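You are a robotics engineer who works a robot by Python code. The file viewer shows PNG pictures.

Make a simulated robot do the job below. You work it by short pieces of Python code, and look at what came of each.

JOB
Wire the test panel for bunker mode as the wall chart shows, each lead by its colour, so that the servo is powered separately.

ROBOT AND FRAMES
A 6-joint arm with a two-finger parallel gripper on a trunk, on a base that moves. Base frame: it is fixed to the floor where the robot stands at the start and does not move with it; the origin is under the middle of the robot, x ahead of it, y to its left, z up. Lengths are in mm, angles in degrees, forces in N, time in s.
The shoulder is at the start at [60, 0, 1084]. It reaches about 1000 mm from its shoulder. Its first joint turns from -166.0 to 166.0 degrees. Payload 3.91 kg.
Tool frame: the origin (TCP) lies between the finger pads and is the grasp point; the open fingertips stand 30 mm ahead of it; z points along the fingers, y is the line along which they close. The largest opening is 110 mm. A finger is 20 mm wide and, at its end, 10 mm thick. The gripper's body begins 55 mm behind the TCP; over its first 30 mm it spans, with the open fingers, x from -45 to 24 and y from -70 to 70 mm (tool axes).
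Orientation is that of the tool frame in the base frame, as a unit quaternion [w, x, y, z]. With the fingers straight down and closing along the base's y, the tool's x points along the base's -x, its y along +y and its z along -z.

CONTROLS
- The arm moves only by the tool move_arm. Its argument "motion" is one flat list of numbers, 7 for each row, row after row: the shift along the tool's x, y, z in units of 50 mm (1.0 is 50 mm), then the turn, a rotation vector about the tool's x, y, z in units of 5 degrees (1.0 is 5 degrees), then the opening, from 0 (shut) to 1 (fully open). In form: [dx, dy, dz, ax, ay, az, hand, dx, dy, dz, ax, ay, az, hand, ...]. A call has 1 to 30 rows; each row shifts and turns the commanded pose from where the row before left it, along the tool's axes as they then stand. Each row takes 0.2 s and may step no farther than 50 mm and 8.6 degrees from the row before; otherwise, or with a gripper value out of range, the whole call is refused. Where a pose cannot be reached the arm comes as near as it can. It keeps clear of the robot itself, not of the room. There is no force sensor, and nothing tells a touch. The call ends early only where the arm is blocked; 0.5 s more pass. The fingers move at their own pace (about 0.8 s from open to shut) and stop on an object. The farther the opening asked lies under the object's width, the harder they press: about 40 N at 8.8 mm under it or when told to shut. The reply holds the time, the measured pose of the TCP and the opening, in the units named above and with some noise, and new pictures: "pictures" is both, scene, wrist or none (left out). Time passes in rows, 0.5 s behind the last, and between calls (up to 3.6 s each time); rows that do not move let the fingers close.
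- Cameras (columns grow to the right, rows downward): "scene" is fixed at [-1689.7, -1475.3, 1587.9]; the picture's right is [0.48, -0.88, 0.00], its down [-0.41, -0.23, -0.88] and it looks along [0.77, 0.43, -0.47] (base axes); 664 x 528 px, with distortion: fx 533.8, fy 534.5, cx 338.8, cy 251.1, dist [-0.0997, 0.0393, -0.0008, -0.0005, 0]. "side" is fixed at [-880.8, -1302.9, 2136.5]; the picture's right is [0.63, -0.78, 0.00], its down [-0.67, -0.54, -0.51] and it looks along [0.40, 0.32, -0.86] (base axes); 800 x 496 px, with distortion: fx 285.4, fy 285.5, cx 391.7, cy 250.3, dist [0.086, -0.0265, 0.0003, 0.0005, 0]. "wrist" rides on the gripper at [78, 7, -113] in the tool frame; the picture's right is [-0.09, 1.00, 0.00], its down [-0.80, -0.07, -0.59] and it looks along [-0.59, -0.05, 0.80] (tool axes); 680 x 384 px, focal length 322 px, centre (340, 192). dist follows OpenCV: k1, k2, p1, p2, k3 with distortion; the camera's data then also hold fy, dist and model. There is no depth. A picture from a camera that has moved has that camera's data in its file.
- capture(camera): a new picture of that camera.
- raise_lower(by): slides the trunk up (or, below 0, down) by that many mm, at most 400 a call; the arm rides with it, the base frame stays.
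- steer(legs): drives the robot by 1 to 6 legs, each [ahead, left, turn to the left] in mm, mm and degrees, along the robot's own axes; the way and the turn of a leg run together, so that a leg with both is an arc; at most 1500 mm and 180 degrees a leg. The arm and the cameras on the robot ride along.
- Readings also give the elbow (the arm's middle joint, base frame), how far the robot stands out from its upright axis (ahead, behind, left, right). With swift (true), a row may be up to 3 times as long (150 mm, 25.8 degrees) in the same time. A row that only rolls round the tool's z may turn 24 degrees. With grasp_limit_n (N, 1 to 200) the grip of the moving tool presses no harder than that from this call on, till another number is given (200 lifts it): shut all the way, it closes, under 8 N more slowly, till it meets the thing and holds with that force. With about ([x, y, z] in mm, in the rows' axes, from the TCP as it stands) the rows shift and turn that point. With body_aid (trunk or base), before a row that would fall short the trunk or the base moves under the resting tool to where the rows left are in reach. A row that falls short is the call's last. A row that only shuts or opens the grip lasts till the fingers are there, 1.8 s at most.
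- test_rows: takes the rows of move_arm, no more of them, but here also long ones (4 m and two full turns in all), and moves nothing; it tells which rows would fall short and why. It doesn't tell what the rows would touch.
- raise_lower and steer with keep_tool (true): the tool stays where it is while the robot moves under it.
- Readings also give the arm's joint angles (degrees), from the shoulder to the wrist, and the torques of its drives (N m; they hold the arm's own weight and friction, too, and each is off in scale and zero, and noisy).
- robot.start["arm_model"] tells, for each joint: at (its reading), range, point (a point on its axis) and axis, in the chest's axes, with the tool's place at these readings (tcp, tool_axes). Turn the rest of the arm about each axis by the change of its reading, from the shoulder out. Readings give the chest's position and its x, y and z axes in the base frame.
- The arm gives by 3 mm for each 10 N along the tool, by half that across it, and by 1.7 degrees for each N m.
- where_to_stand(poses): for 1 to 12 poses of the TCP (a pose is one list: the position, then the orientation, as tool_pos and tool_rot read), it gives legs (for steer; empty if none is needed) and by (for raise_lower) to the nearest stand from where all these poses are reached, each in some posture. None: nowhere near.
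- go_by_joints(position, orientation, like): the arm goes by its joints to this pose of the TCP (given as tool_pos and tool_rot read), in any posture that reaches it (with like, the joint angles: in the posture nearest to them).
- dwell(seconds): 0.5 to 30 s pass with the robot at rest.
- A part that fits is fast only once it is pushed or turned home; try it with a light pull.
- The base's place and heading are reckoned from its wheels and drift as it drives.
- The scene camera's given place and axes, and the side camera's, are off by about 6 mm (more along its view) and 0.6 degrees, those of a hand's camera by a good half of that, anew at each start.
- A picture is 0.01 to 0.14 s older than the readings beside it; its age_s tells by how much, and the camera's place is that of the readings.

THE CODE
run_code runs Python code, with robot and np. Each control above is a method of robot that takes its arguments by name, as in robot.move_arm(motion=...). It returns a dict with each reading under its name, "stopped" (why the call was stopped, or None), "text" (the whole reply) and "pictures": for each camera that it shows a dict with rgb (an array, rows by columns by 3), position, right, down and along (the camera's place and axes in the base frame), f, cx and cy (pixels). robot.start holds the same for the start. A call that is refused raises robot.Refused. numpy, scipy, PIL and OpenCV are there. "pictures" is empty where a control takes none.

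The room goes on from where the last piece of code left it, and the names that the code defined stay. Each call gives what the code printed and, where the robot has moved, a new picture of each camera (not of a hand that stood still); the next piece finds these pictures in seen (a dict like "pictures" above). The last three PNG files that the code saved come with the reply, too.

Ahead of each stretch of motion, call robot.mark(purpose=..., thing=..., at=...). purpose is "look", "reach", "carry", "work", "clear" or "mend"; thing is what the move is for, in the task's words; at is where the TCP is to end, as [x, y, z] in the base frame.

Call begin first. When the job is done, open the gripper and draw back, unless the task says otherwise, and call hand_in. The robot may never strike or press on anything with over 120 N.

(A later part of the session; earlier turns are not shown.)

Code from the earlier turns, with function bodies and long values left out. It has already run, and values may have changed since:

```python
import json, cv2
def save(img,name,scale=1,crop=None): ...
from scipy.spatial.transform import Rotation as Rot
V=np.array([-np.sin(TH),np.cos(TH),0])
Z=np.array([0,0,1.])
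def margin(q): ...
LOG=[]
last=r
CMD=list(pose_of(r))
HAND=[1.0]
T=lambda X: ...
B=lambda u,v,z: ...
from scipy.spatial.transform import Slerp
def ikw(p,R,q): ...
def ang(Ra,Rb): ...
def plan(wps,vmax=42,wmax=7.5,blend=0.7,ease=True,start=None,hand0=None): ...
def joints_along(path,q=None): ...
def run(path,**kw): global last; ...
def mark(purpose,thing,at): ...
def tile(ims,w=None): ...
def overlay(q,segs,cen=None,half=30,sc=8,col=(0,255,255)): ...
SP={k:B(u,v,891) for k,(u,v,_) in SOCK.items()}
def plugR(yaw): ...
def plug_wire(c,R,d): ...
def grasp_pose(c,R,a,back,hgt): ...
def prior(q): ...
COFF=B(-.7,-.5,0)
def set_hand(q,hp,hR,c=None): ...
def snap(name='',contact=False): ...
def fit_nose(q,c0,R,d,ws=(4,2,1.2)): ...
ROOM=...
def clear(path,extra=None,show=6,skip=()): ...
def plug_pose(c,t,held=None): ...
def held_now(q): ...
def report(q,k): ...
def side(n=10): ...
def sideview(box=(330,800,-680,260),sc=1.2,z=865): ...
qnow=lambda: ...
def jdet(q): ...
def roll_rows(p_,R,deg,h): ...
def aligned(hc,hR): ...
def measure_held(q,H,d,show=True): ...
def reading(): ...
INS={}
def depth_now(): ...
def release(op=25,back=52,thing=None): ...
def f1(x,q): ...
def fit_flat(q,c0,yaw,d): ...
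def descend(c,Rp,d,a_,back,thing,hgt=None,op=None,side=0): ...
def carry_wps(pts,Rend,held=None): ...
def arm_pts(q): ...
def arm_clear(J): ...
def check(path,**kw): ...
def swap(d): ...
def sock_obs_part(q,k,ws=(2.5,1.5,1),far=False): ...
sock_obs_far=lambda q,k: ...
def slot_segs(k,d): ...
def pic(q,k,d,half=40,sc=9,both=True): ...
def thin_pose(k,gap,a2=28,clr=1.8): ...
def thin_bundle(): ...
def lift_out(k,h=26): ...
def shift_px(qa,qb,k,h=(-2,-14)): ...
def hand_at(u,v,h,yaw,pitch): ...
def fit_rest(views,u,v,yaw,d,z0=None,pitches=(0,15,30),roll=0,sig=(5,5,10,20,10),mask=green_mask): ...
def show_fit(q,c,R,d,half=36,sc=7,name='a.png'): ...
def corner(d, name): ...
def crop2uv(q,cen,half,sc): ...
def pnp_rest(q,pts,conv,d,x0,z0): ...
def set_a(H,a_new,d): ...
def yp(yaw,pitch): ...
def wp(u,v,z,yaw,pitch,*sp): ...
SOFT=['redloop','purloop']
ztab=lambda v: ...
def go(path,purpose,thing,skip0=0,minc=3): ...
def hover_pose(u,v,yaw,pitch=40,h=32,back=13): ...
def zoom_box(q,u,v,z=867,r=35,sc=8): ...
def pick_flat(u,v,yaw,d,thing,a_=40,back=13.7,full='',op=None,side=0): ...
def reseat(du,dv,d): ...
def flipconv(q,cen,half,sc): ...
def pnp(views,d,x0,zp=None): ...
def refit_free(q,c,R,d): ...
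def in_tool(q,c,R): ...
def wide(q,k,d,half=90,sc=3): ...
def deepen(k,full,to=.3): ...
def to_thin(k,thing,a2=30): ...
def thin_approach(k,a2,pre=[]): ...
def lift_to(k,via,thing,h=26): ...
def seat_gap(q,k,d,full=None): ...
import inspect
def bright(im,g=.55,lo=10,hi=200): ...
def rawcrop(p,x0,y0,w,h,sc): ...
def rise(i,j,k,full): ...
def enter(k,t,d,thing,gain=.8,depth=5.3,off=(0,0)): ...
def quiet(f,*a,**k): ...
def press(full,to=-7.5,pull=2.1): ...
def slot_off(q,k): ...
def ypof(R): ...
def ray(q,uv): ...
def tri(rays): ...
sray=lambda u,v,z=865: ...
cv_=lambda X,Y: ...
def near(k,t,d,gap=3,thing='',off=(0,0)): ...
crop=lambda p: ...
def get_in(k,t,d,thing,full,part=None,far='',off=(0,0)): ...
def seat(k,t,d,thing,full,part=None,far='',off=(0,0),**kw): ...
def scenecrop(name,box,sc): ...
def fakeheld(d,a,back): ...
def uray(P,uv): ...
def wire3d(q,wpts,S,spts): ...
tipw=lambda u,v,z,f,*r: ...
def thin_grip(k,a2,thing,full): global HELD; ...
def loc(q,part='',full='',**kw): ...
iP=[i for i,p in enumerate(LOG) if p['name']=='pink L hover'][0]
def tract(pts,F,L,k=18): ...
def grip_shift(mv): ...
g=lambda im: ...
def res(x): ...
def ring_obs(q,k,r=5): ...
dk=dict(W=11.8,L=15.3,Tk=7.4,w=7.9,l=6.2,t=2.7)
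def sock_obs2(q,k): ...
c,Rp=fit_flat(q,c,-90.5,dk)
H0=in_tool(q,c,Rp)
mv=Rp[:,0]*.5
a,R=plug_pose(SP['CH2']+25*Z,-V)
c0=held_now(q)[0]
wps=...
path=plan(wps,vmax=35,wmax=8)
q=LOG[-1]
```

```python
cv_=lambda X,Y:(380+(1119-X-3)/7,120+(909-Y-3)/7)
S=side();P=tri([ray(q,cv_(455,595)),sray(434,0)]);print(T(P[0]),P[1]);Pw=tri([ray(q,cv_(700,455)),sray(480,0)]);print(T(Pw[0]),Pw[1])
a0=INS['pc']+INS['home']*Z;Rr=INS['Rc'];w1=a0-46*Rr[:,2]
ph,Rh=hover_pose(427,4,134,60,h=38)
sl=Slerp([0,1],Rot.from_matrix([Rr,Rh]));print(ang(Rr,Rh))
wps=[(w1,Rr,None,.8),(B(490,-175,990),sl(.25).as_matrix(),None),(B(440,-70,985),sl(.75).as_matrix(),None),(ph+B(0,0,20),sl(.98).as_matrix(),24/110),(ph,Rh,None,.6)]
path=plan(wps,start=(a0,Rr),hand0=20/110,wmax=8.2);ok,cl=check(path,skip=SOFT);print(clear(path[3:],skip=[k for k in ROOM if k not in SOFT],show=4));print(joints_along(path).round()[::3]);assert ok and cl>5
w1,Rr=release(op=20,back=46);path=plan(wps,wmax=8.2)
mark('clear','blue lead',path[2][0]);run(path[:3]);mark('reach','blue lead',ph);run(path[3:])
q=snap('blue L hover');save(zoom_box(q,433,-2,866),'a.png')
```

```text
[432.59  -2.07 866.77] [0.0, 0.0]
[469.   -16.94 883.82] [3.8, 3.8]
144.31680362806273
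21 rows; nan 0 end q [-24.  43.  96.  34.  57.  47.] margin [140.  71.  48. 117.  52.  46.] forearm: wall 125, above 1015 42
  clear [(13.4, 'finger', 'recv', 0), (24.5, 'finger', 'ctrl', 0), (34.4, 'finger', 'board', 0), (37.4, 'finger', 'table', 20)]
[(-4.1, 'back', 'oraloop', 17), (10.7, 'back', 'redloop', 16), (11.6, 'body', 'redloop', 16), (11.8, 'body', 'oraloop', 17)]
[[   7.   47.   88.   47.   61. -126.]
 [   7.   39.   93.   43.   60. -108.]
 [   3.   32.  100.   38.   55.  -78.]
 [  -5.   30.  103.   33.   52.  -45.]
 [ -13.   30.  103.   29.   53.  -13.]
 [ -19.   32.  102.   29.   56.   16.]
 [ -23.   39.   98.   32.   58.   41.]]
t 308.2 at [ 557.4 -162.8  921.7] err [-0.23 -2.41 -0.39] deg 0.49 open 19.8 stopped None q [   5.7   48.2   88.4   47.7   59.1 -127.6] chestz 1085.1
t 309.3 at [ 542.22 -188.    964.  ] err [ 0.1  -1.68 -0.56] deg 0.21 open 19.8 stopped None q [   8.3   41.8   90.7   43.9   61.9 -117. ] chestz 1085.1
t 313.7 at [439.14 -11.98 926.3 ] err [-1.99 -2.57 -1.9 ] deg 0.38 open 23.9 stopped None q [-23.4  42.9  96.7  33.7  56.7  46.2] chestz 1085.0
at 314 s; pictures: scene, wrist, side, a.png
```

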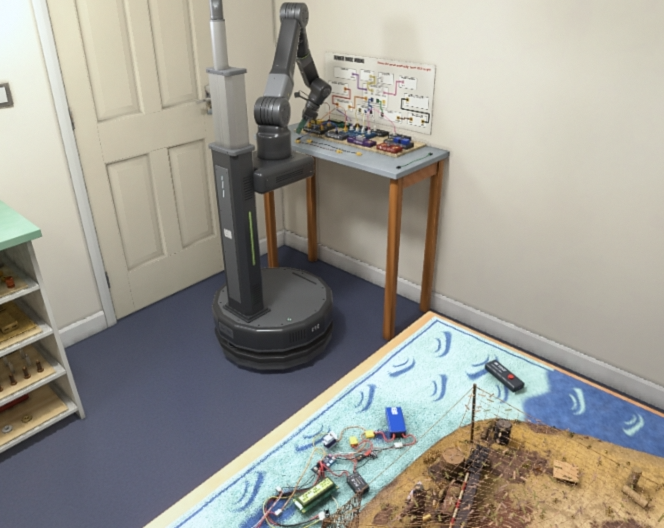

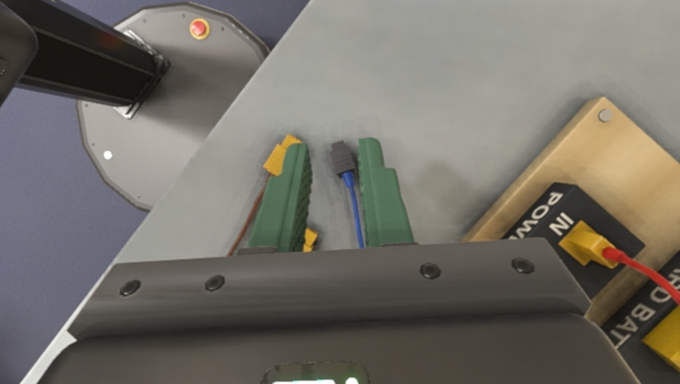

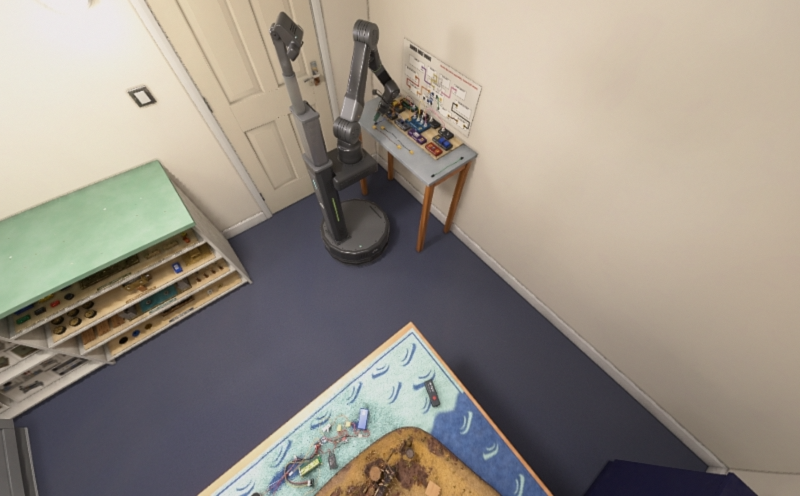

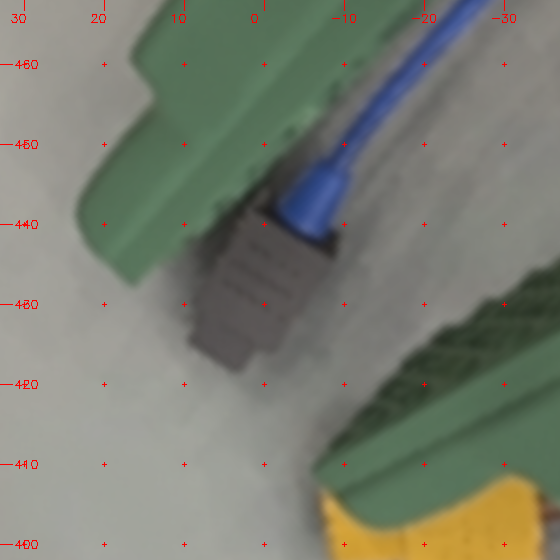

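```python
cen=B(432,1,866)
im=overlay(q,[],cen=cen,half=27,sc=17);save(bright(im,.9,20,150),'a.png')
```

```text
at 314 s; pictures: a.png
```

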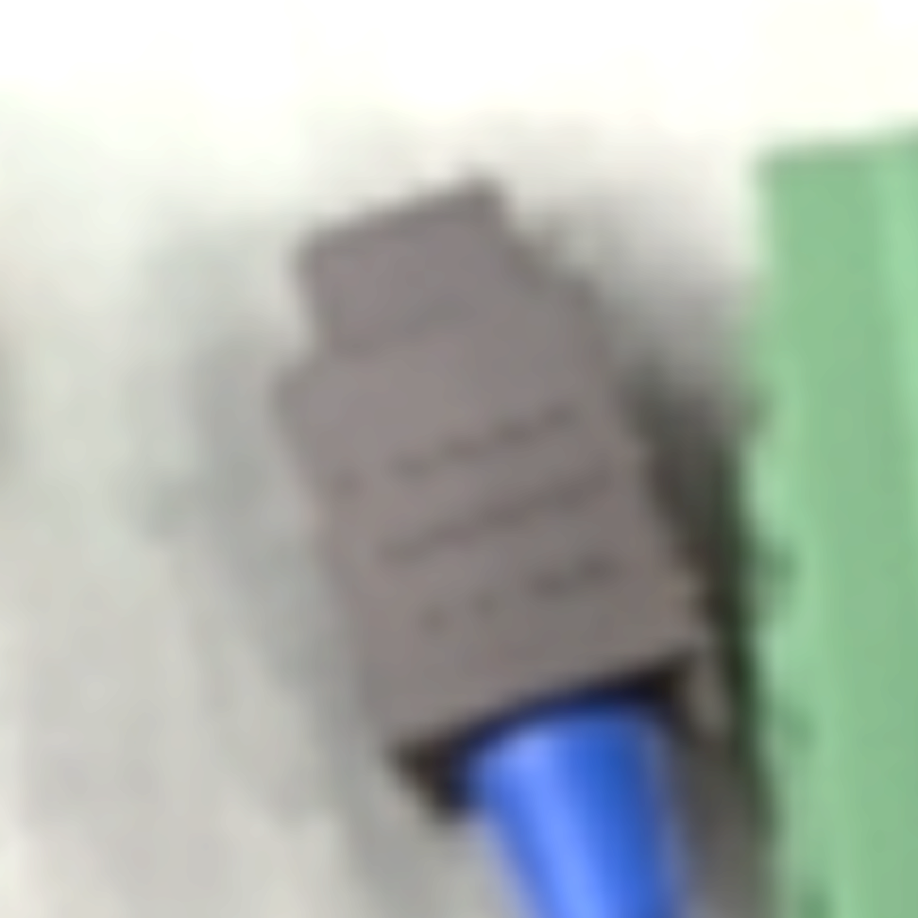

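```python
conv=crop2uv(q,cen,27,17)
pts=dict(nflt=(295,243),nfrt=(497,175),bflt=(272,380),bfrt=(575,277),brlt=(383,755),brrt=(700,650),brlb=(438,825),brrb=(735,735))
dk['W']=12.0
c,Rp,x=pnp([(q,pts,conv)],dk,[428,3,865,147,20,0],(ztab(0)+.1,.6))
save(tile([bright(overlay(q,S_,cen=cen,half=27,sc=13),.9,20,150) for S_ in([],plug_wire(c,Rp,dk))]),'a.png')
ROOM['brnL']=(396,414,-36,-7,800,868);ROOM['blkL']=(438,457,-75,-46,800,868)
pg,Rg=grasp_pose(c,Rp,40,13.7,-3.4);print(clear([(pg,Rg,20/110)],show=5),ikw(pg,Rg,qnow())[0].round())
```

```text
[428.43   3.35 863.35 147.67  25.11  -3.16] res 0.85 sd [0.15 0.15 0.63 0.75 1.62 2.1 ] low 859.3
[(-6.6, 'back', 'redloop', 0), (3.5, 'back', 'oraloop', 0), (5.1, 'finger', 'brnL', 0), (5.3, 'finger', 'table', 0), (11.1, 'body', 'redloop', 0)] [-27.  46.  96.  28.  53.  37.]
at 314 s; pictures: a.png
```

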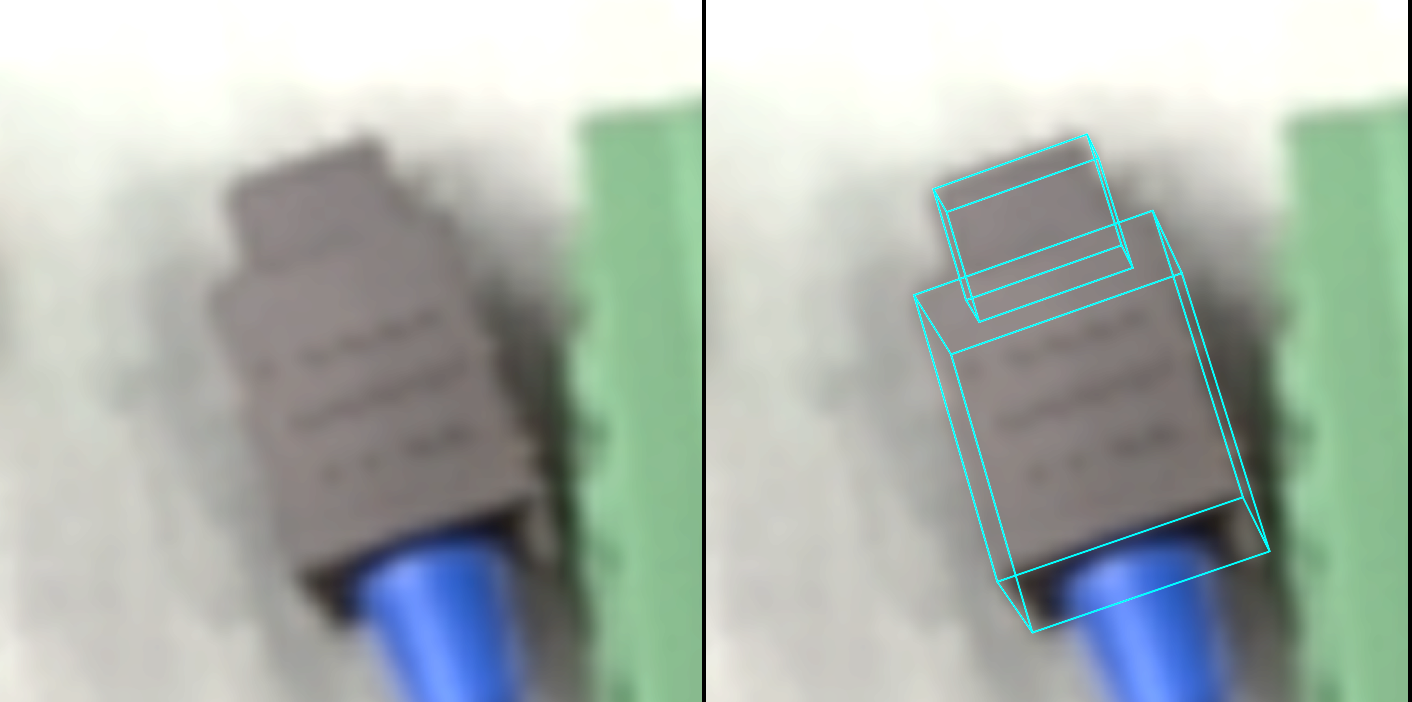

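```python
q1=q;q=descend(c,Rp,dk,40,13.7,'blue lead',hgt=-3.6)
c2=fit_nose(q,c,Rp,dk,(3,1.5,1));H0=in_tool(q,c2,Rp)
save(tile([bright(overlay(q,S_,cen=c2-5*Rp[:,0],half=28,sc=15),.8,10,150) for S_ in([],plug_wire(c2,Rp,dk))]),'a.png')
```

```text
clear [(-6.7, 'back', 'redloop', 0), (3.4, 'back', 'oraloop', 0), (5.0, 'finger', 'brnL', 0)]
t 315.1 at [442.18  -5.63 896.3 ] err [-1.53  0.51 -1.81] deg 0.40 open 20.8 stopped None q [-26.8  46.4  96.3  28.4  52.4  36.2] chestz 1085.0
nose [-0.93 -1.29  8.24] e 0.06 rear [0.13]
in tool [ 1.04  0.58 36.94] skew [ 0.15 -0.   -0.11] clear -0.5 apex [440.57  -3.19 865.48]
at 315 s; pictures: scene, wrist, side, a.png
```

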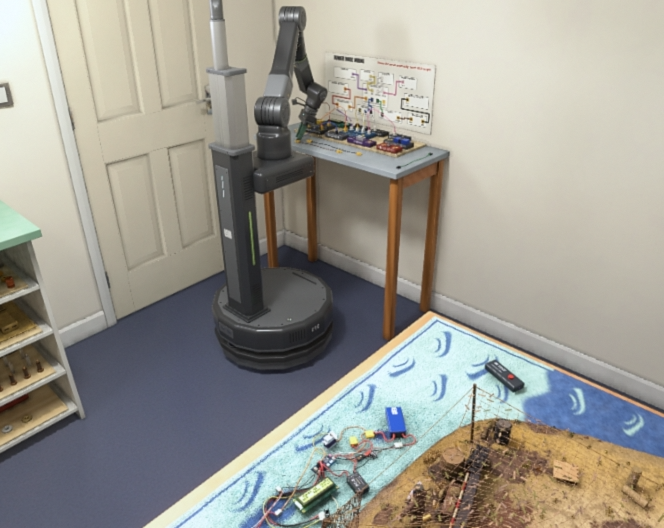

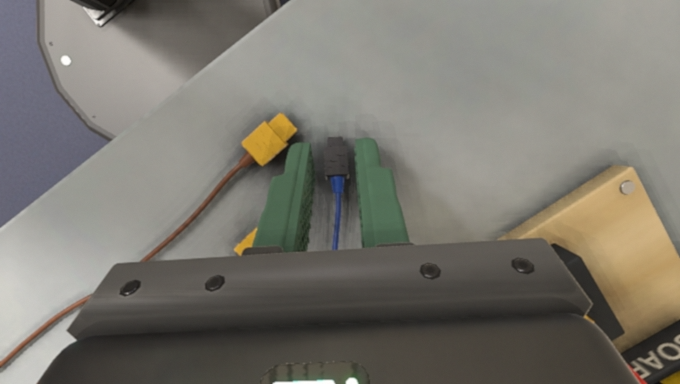

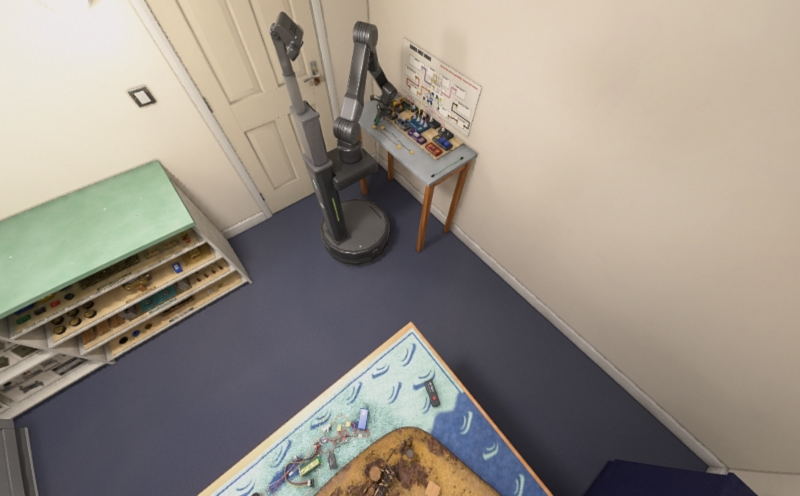

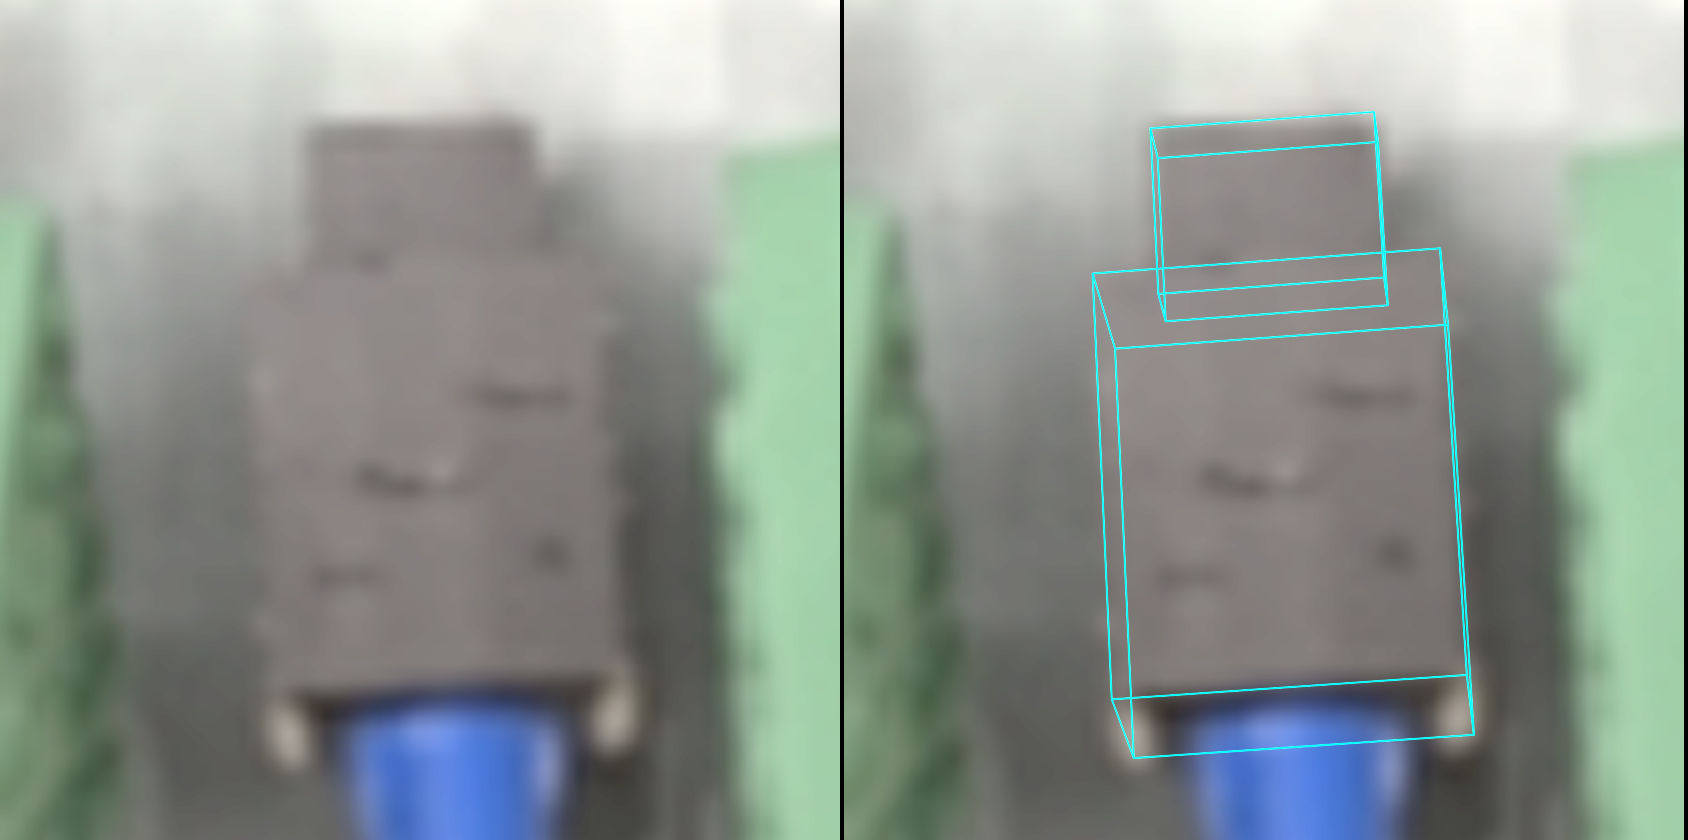

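```python
mv=-1.3*Rp[:,0]+.5*CMD[1][:,1];run([(CMD[0]+mv,CMD[1],HAND[0])]+[(CMD[0]+mv,CMD[1],0)]*3)
Rh_=q['hR'];q=snap('blue L shut');HELD=measure_held(q,(H0[0]-Rh_.T@mv,H0[1]),dk)
ROOM['bluplug']=(548,564,-143,-133,800,945);SOFT.append('bluplug')
a,R=plug_pose(SP['RADIO']+25*Z,-V);c0=held_now(q)[0];print(ang(CMD[1],R))
wps=carry_wps([(c0+B(0,0,28),0,.7),(B(440,-70,935),.25),(B(475,-180,945),.6),(B(550,-225,940),.9),(B(605,-195,926),1)],R)+[(a-COFF,R,None,.5)]
path=plan(wps,vmax=38,wmax=8.2);check(path[1:],skip=SOFT);print(clear(path,skip=[k for k in ROOM if k not in SOFT],show=8));print(joints_along(path).round()[::3])
```

```text
t 316.3 at [443.44  -7.08 898.7 ] err [-1.52 -0.74  0.01] deg 0.33 open 10.9 stopped None q [-26.8  46.3  96.1  28.2  52.7  36.4] chestz 1085.0
nose [ 0.46 -0.46  7.96] e 0.10 rear [0.01]
held [ 2.17 -0.14 38.29] a=40.2 finger clearance 1.3
129.45432299972555
19 rows; nan 0 end q [   9.   51.   76.   43.   68. -121.] margin [138.  67.  48. 121.  47.  50.] forearm: wall 68, above 1015 55
  clear [(26.1, 'finger', 'ctrl', 18), (32.5, 'finger', 'recv', 18), (34.2, 'finger', 'brnL', 0), (34.3, 'finger', 'blkL', 0)]
[(-24.4, 'back', 'pinloop', 19), (-23.4, 'body', 'pinloop', 19), (-8.7, 'body', 'whiloop', 19), (-4.8, 'back', 'redloop', 0), (2.0, 'back', 'oraloop', 0), (3.0, 'wrist', 'pinloop', 19), (9.1, 'body', 'redloop', 0), (13.6, 'finger', 'pinloop', 19)]
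[[ -27.   45.   96.   28.   54.   37.]
 [ -23.   37.  100.   25.   53.   19.]
 [ -14.   32.  104.   25.   51.  -11.]
 [  -2.   31.  104.   30.   51.  -48.]
 [   8.   35.   98.   35.   56.  -82.]
 [  13.   42.   88.   39.   64. -110.]
 [  10.   50.   77.   43.   68. -122.]]
at 316 s; pictures: scene, wrist, side, a.png
```

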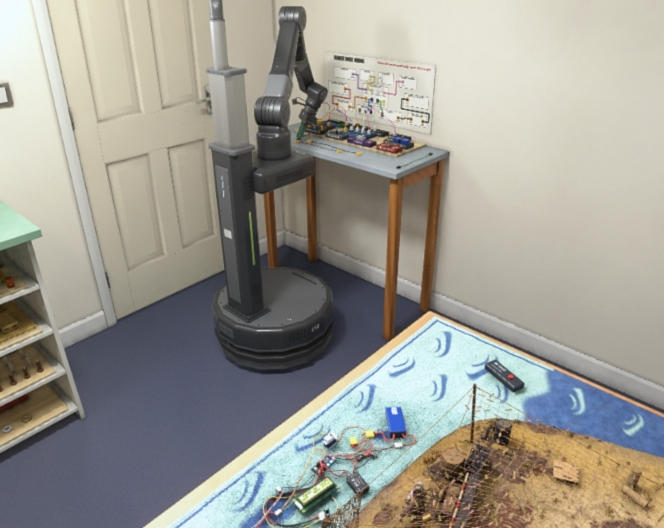

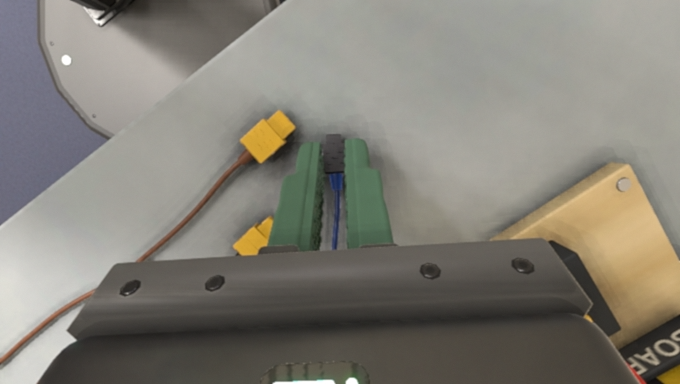

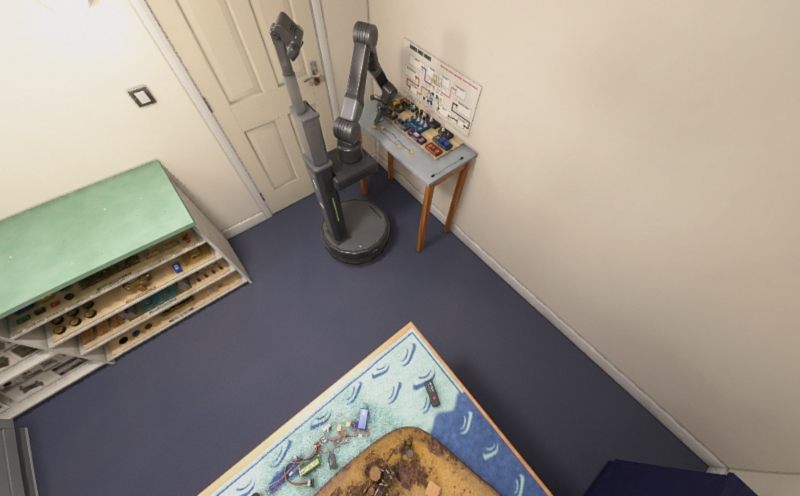

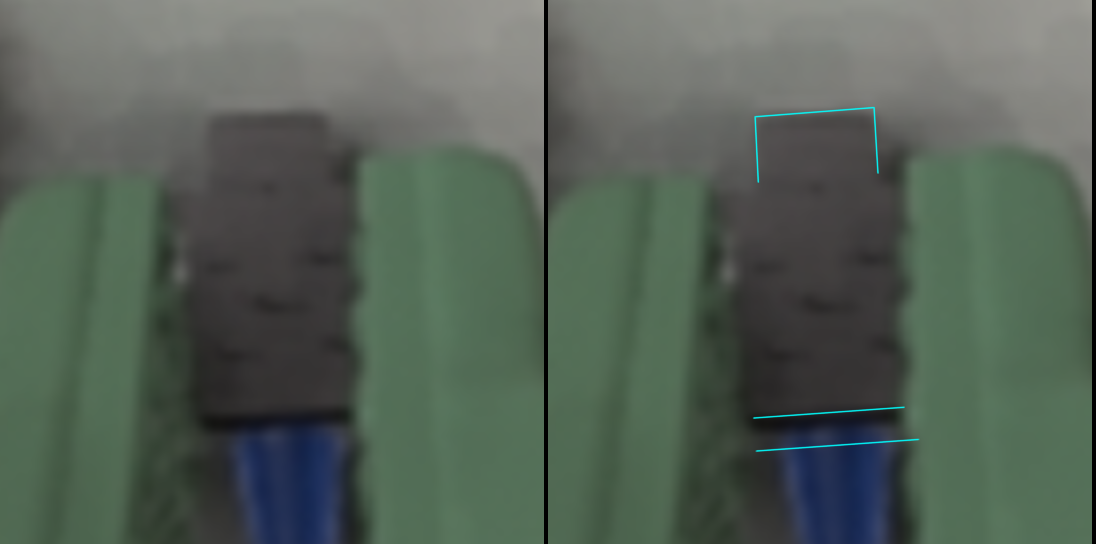

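```python
go(path,'carry','blue lead',1)
q=snap('RADIO hover');loc(q,full='RADIO SERVO CH3',keep=True);report(q,'RADIO');print(ring_obs(q,'RADIO'));save(wide(q,'RADIO',dk,70,5),'a.png')
save(tile([scenecrop('scene',(300,80,420,170),8),scenecrop('side',(365,85,465,175),8)]),'c.png')
```

```text
19 rows; nan 0 end q [   9.   51.   76.   43.   68. -121.] margin [138.  67.  48. 121.  47.  50.] forearm: wall 68, above 1015 55
  clear [(26.1, 'finger', 'ctrl', 18), (32.5, 'finger', 'recv', 18), (34.2, 'finger', 'brnL', 0)]
  soft [(-24.4, 'back', 'pinloop', 18), (-23.4, 'body', 'pinloop', 18), (-8.7, 'body', 'whiloop', 18)]
t 320.7 at [ 616.68 -202.19  945.4 ] err [-2.73 -1.98 -2.05] deg 0.33 open 10.9 stopped None q [   8.9   50.6   76.6   43.5   67.2 -121.9] chestz 1085.7
loc res {'RADIO': [-0.0, -0.1], 'SERVO': [0.1, 0.1], 'CH3': [-0.0, -0.1]} shift [-0.15  0.58 -0.38]
plug-sock [-0.97 -0.03 23.31] cmd-hand [1.76 0.44 1.62] tilt [-0.17 -0.16  0.01] torq [-1.2, -25.52, 0.82, -4.56, -0.23, 0.1, 0.0]
(np.float64(0.08903451636433601), np.float64(0.11069179885089397), 0.8841387033462524)
at 321 s; pictures: scene, wrist, side, a.png, c.png
```

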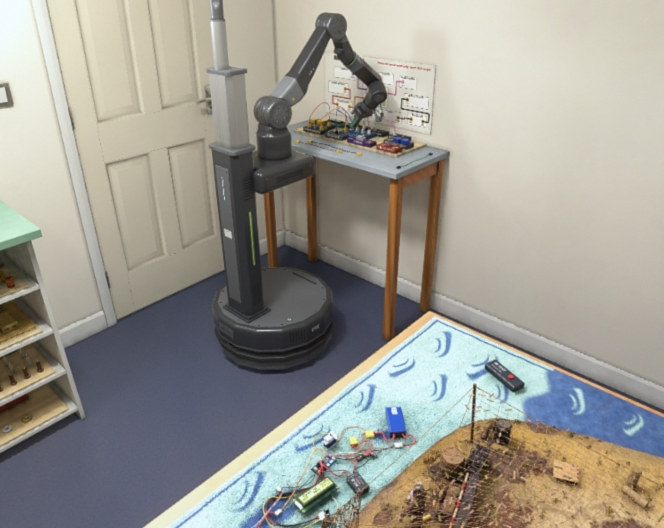

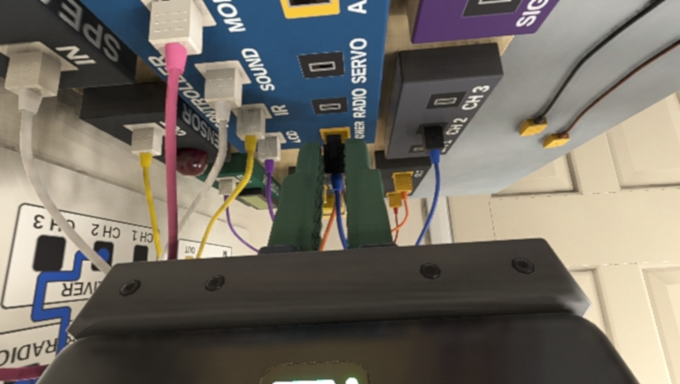

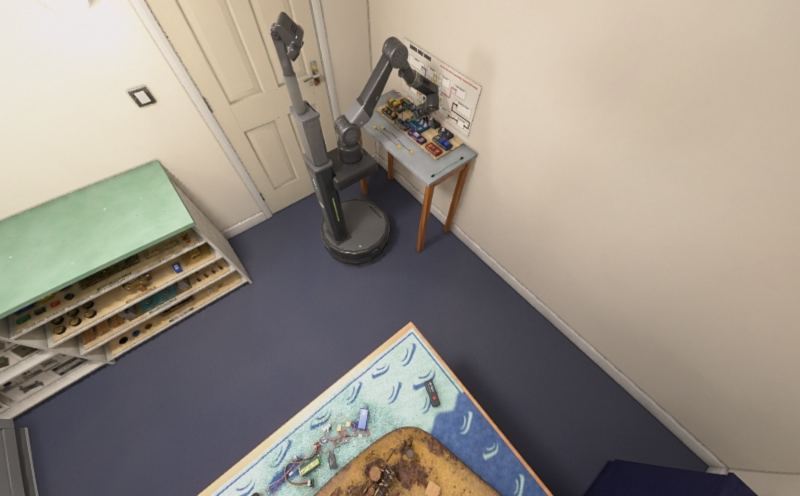

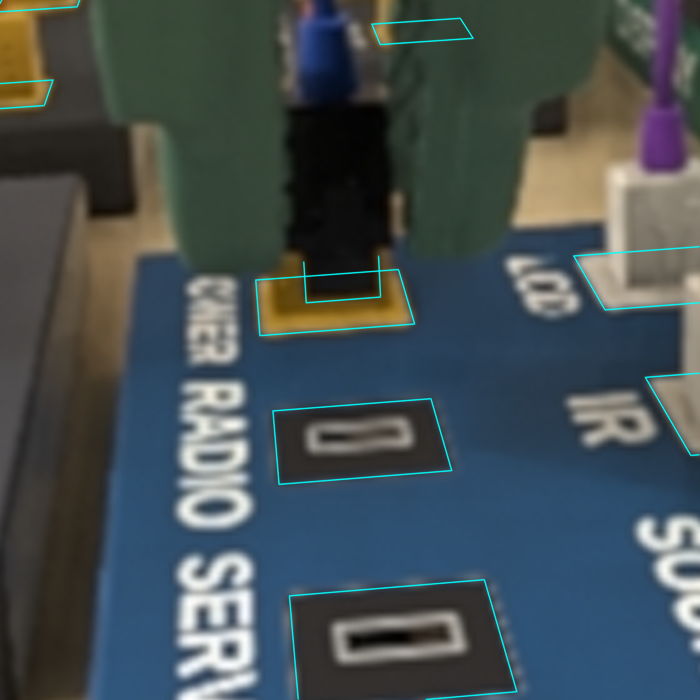

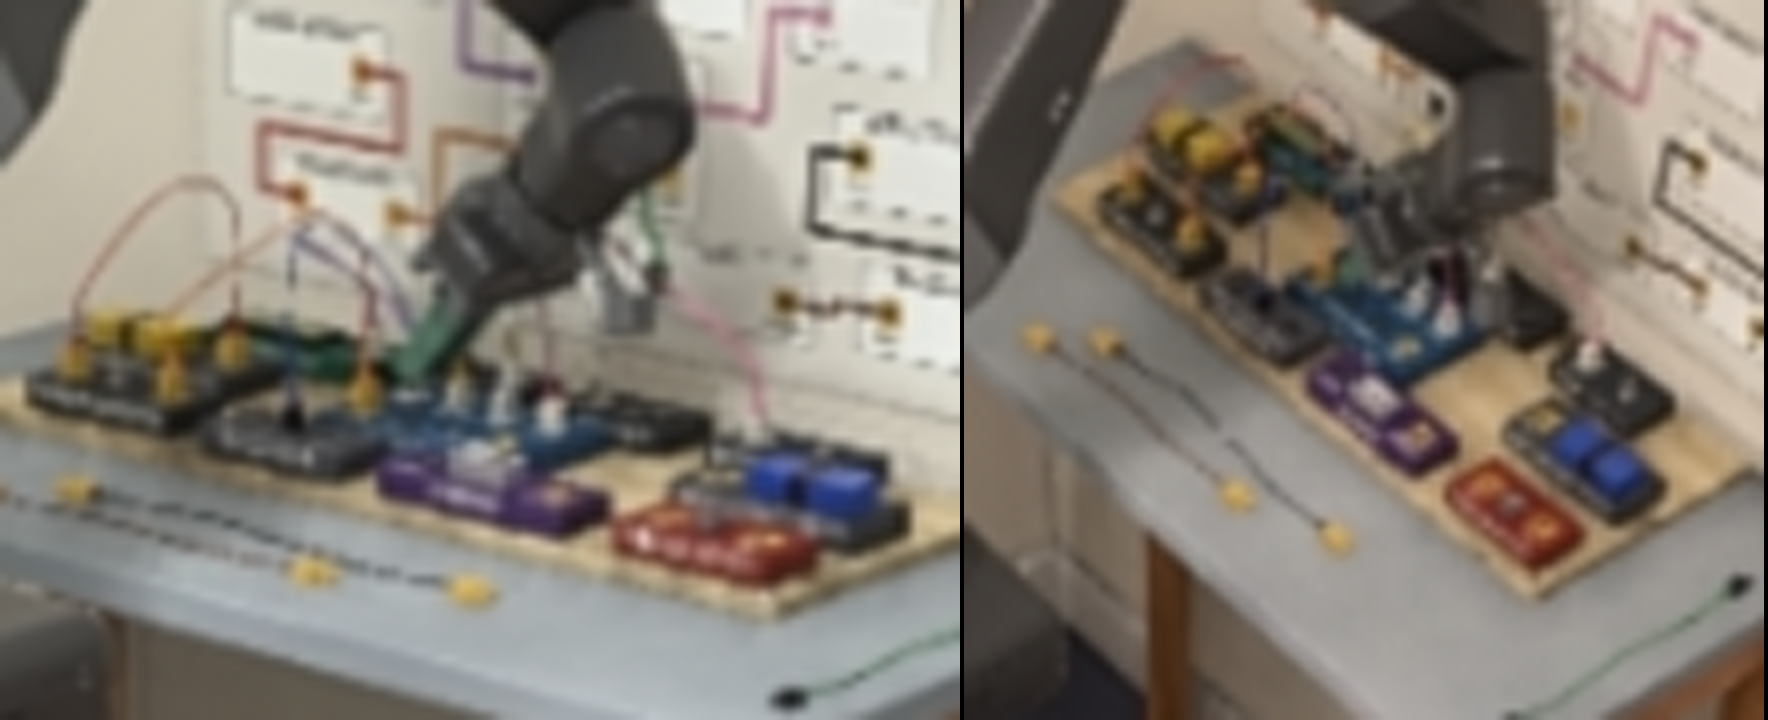

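```python
r=seat('RADIO',-V,dk,'blue lead','SERVO AUX CH3',part='',off=(0.1,.85))
```

```text
t 321.5 at [ 619.28 -201.48  930.5 ] err [-0.91 -2.08 -1.6 ] deg 0.53 open 10.9 stopped None q [   9.    52.4   76.2   44.1   66.6 -122.9] chestz 1085.7
loc res {'SERVO': [-0.1, 0.0], 'AUX': [0.0, 0.0], 'CH3': [0.0, -0.1]} shift [-1.    0.18 -0.02]
plug-sock [-0.5   0.18  8.7 ] cmd-hand [2.04 1.23 1.03] tilt [ 0.01 -0.13 -0.18] torq [-0.3, -25.76, 0.73, -4.45, -0.33, 0.14, -0.13]
t 322.6 at [ 620.66 -201.67  927.  ] err [-0.01 -2.81  2.86] deg 0.47 open 10.9 stopped None q [   9.1   53.    75.9   44.5   66.6 -123.3] chestz 1085.8
   plug-sock [0.82 0.06 5.25] cmd 1.0 torq [ -0.4  -22.07  -3.63  -0.92  -0.22  -0.09]
loc res {'SERVO': [-0.1, 0.0], 'AUX': [0.1, 0.0], 'CH3': [0.0, -0.0]} shift [-0.58  0.54  0.2 ]
plug-sock [0.67 0.27 5.19] cmd-hand [ 1.39  1.82 -3.32] tilt [ 0.29 -0.23 -0.13] torq [-0.4, -22.07, 0.98, -3.63, -0.92, -0.22, -0.09]
NOT SURELY IN
at 323 s; pictures: scene, wrist, side, a.png
```

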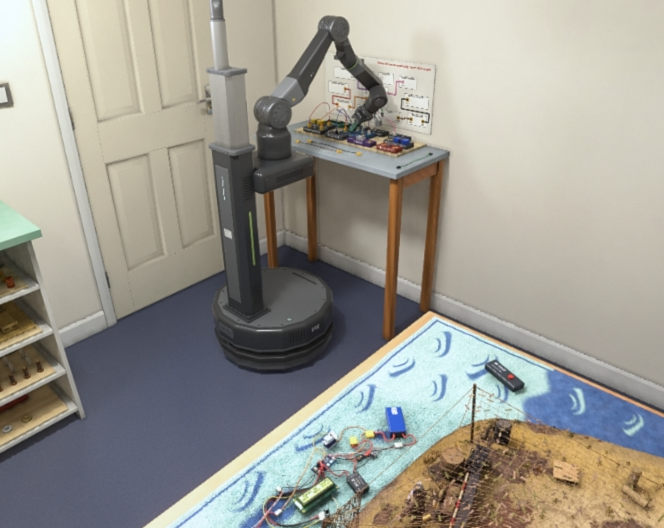

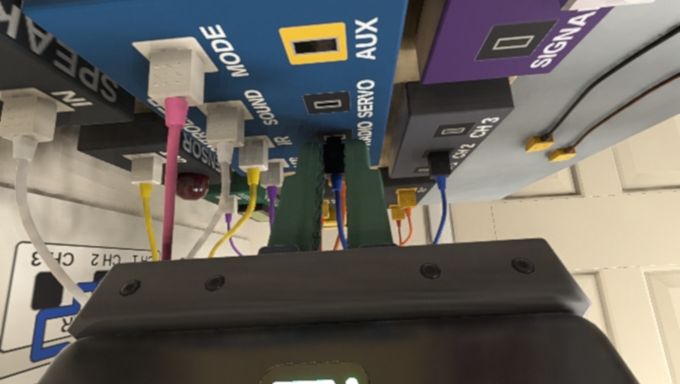

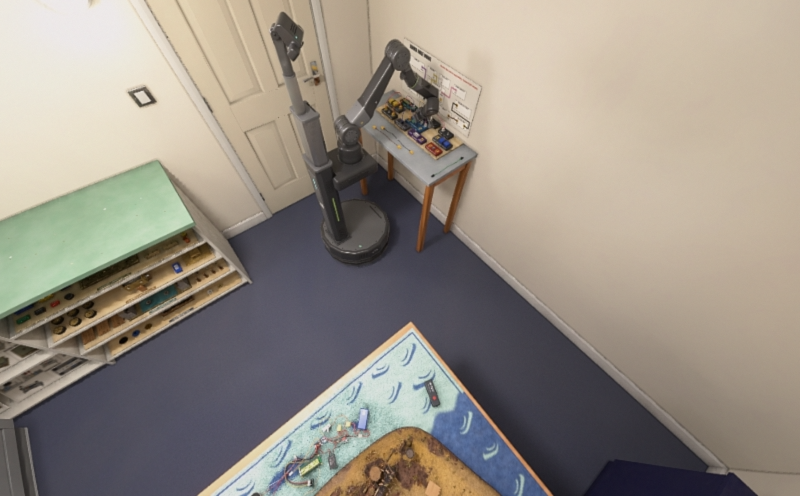

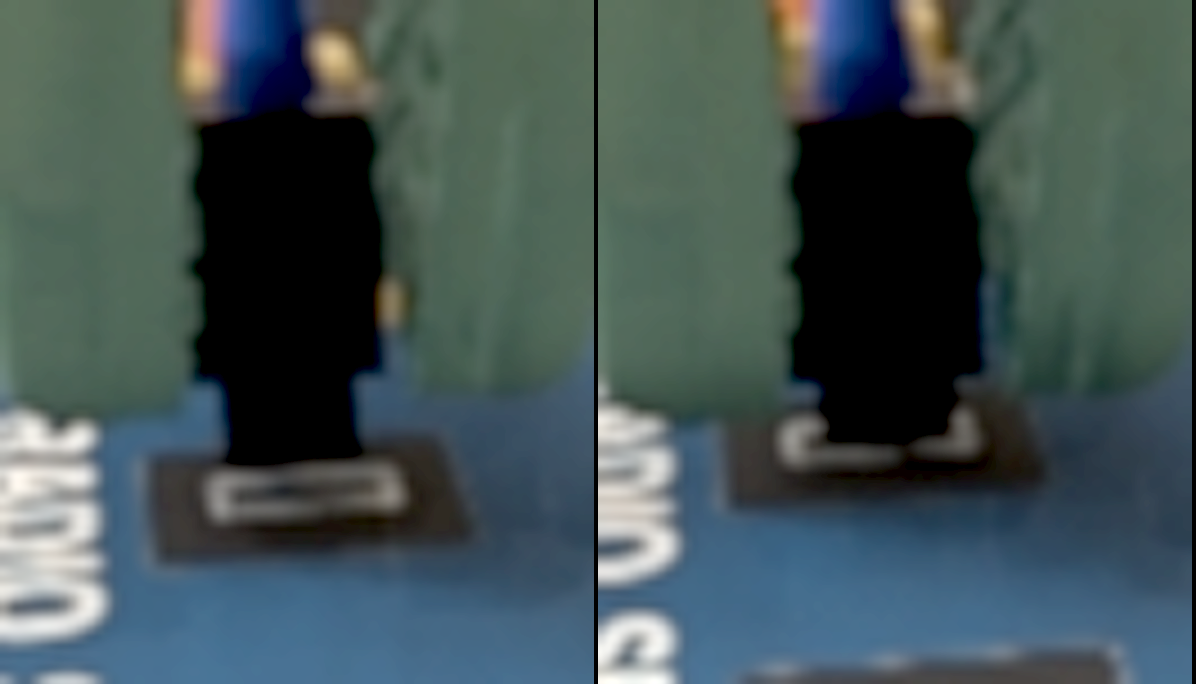

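```python
reseat(-.7,.4,dk)
p=snap('entered',True);loc(p,full='SERVO AUX CH3');report(p,'RADIO');e=T(held_now(p)[0]-SP['RADIO']);save(crop(p),'b.png')
if e[2]<4.2: r=press('SERVO AUX CH3')
```

```text
t 323.9 at [ 618.68 -201.11  925.9 ] err [-1.29 -2.65  1.36] deg 0.36 open 10.9 stopped None q [   9.1   53.1   76.1   44.4   66.4 -123.4] chestz 1085.8
   plug-sock [-0.73  0.43  3.4 ] cmd 1.4 torq [ -1.87 -23.43  -3.76  -0.76  -0.09   0.02]
loc res {'SERVO': [-0.1, 0.0], 'AUX': [0.0, -0.0], 'CH3': [0.0, -0.0]} shift [0.23 0.07 0.49]
plug-sock [-0.08  0.18  3.65] cmd-hand [ 1.42  2.27 -1.4 ] tilt [ 0.22 -0.16 -0.18] torq [-1.87, -23.43, 0.81, -3.76, -0.76, -0.09, 0.02]
t 324.9 at [ 618.44 -201.37  922.3 ] err [-1.53 -2.91  6.66] deg 0.83 open 10.9 stopped None q [   9.3   53.8   75.8   45.    66.5 -124.2] chestz 1086.3
plug-sock [ 0.01  0.22 -0.36] cmd-hand [ 1.42  2.55 -6.05] tilt [ 0.81 -0.33 -0.19] torq [-0.67, -16.55, 0.66, 0.0, -2.16, -1.02, -0.04]
t 325.8 at [ 618.1  -199.91  922.6 ] err [-1.87 -1.45 -2.35] deg 0.36 open 10.9 stopped None q [   8.9   53.2   76.2   44.2   65.9 -123.3] chestz 1084.4
plug-sock [ 0.03  0.24 -0.02] cmd-hand [1.3  1.98 2.51] tilt [-0.22 -0.1  -0.21] torq [-1.43, -27.26, 0.63, -5.78, 0.21, 0.8, 0.04]
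rose by 0.33 hm -0.3
at 326 s; pictures: scene, wrist, side, b.png, a.png
```

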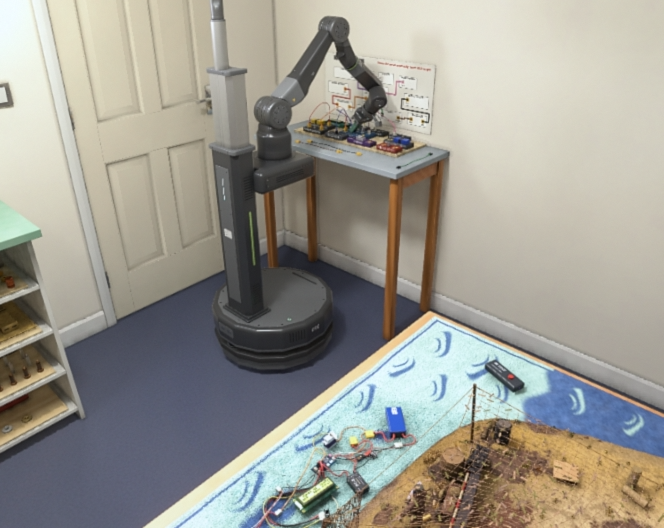

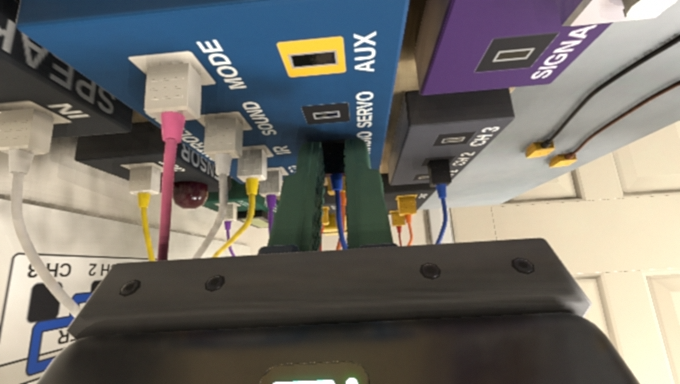

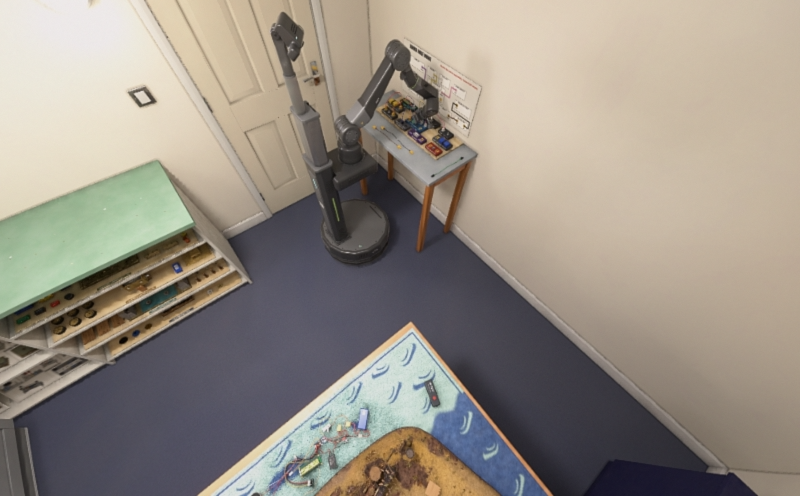

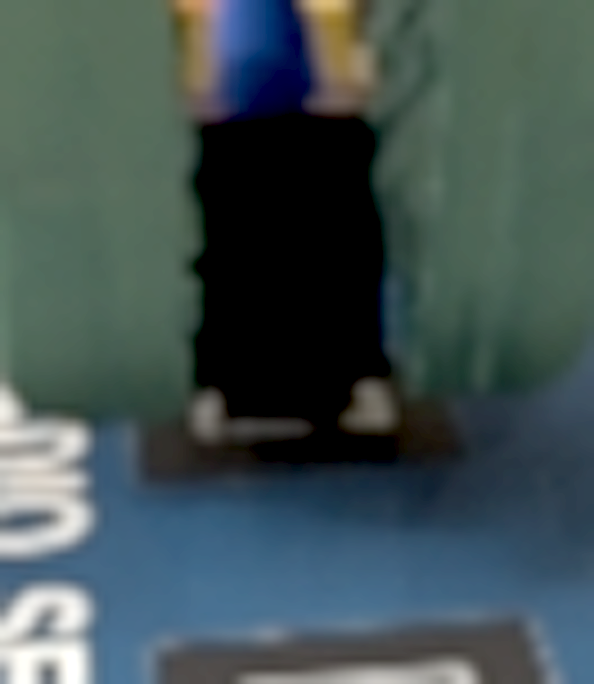

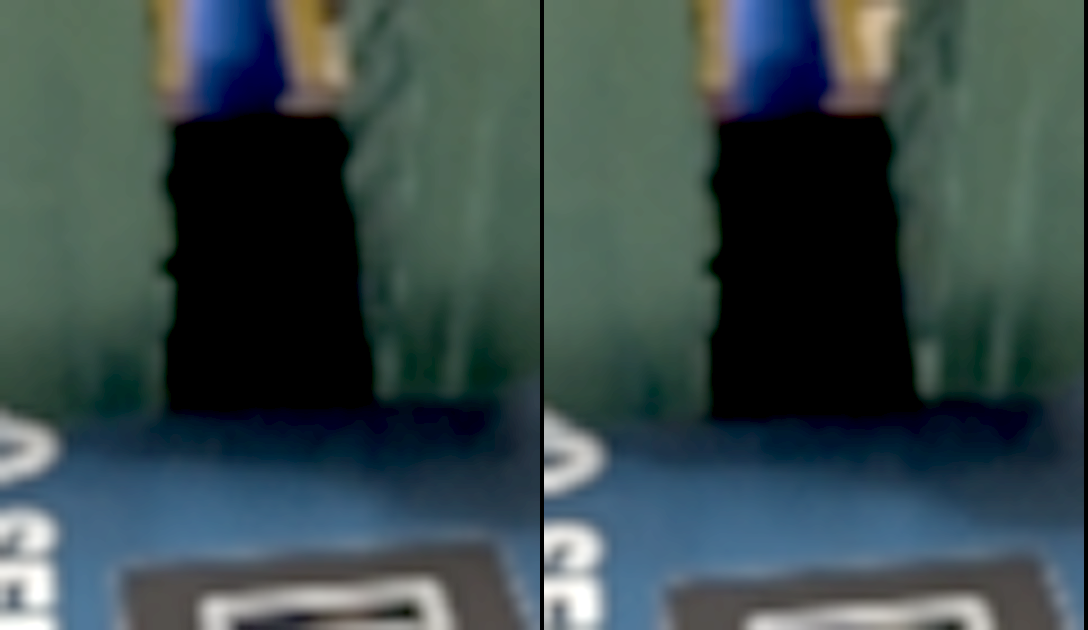

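```python
for k_ in('brnL','blkL'): ROOM.pop(k_,None)
for a_ in(32,36,40,46):
    pg,Rg=grasp_pose(B(673,-603,ztab(-603)+3.7),plugR(0),a_,13,-3)
    out=[]
    for q0 in([30,55,70,-60,20,-120],[30,55,70,60,-20,-120],[30,55,70,60,-20,120],[30,55,70,-60,20,120]):
        s,ok=ikw(pg,Rg,np.array(q0,float));out.append((s.round().tolist(),ok))
    print(a_,out,clear([(pg,Rg,20/110)],show=2))
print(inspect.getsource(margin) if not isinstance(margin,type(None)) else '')
save(tile([zoom_box(LOG[77],665,-603,866,30,9),zoom_box(LOG[iP],665,-603,866,30,9)]),'a.png')
```

```text
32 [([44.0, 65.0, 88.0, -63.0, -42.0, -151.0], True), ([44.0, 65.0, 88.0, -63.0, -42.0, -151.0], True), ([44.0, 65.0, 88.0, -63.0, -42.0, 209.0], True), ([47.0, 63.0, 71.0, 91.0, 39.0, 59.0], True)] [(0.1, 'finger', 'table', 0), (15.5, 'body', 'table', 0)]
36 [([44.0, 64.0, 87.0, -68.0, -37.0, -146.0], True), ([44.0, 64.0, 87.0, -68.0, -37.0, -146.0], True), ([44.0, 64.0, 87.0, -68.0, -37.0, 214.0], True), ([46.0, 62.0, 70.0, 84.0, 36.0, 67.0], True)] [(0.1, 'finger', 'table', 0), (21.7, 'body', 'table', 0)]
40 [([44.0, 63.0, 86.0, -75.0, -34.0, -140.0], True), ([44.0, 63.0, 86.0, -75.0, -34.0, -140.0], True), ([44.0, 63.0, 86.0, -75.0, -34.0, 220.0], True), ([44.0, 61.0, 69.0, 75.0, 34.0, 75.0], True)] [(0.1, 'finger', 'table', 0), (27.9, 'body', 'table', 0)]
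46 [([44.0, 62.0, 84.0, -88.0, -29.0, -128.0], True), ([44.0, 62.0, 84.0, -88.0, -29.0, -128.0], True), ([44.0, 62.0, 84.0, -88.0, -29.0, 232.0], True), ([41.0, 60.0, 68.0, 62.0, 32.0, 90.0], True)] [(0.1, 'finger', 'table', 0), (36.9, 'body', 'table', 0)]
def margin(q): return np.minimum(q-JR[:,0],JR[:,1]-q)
at 326 s; pictures: a.png
```

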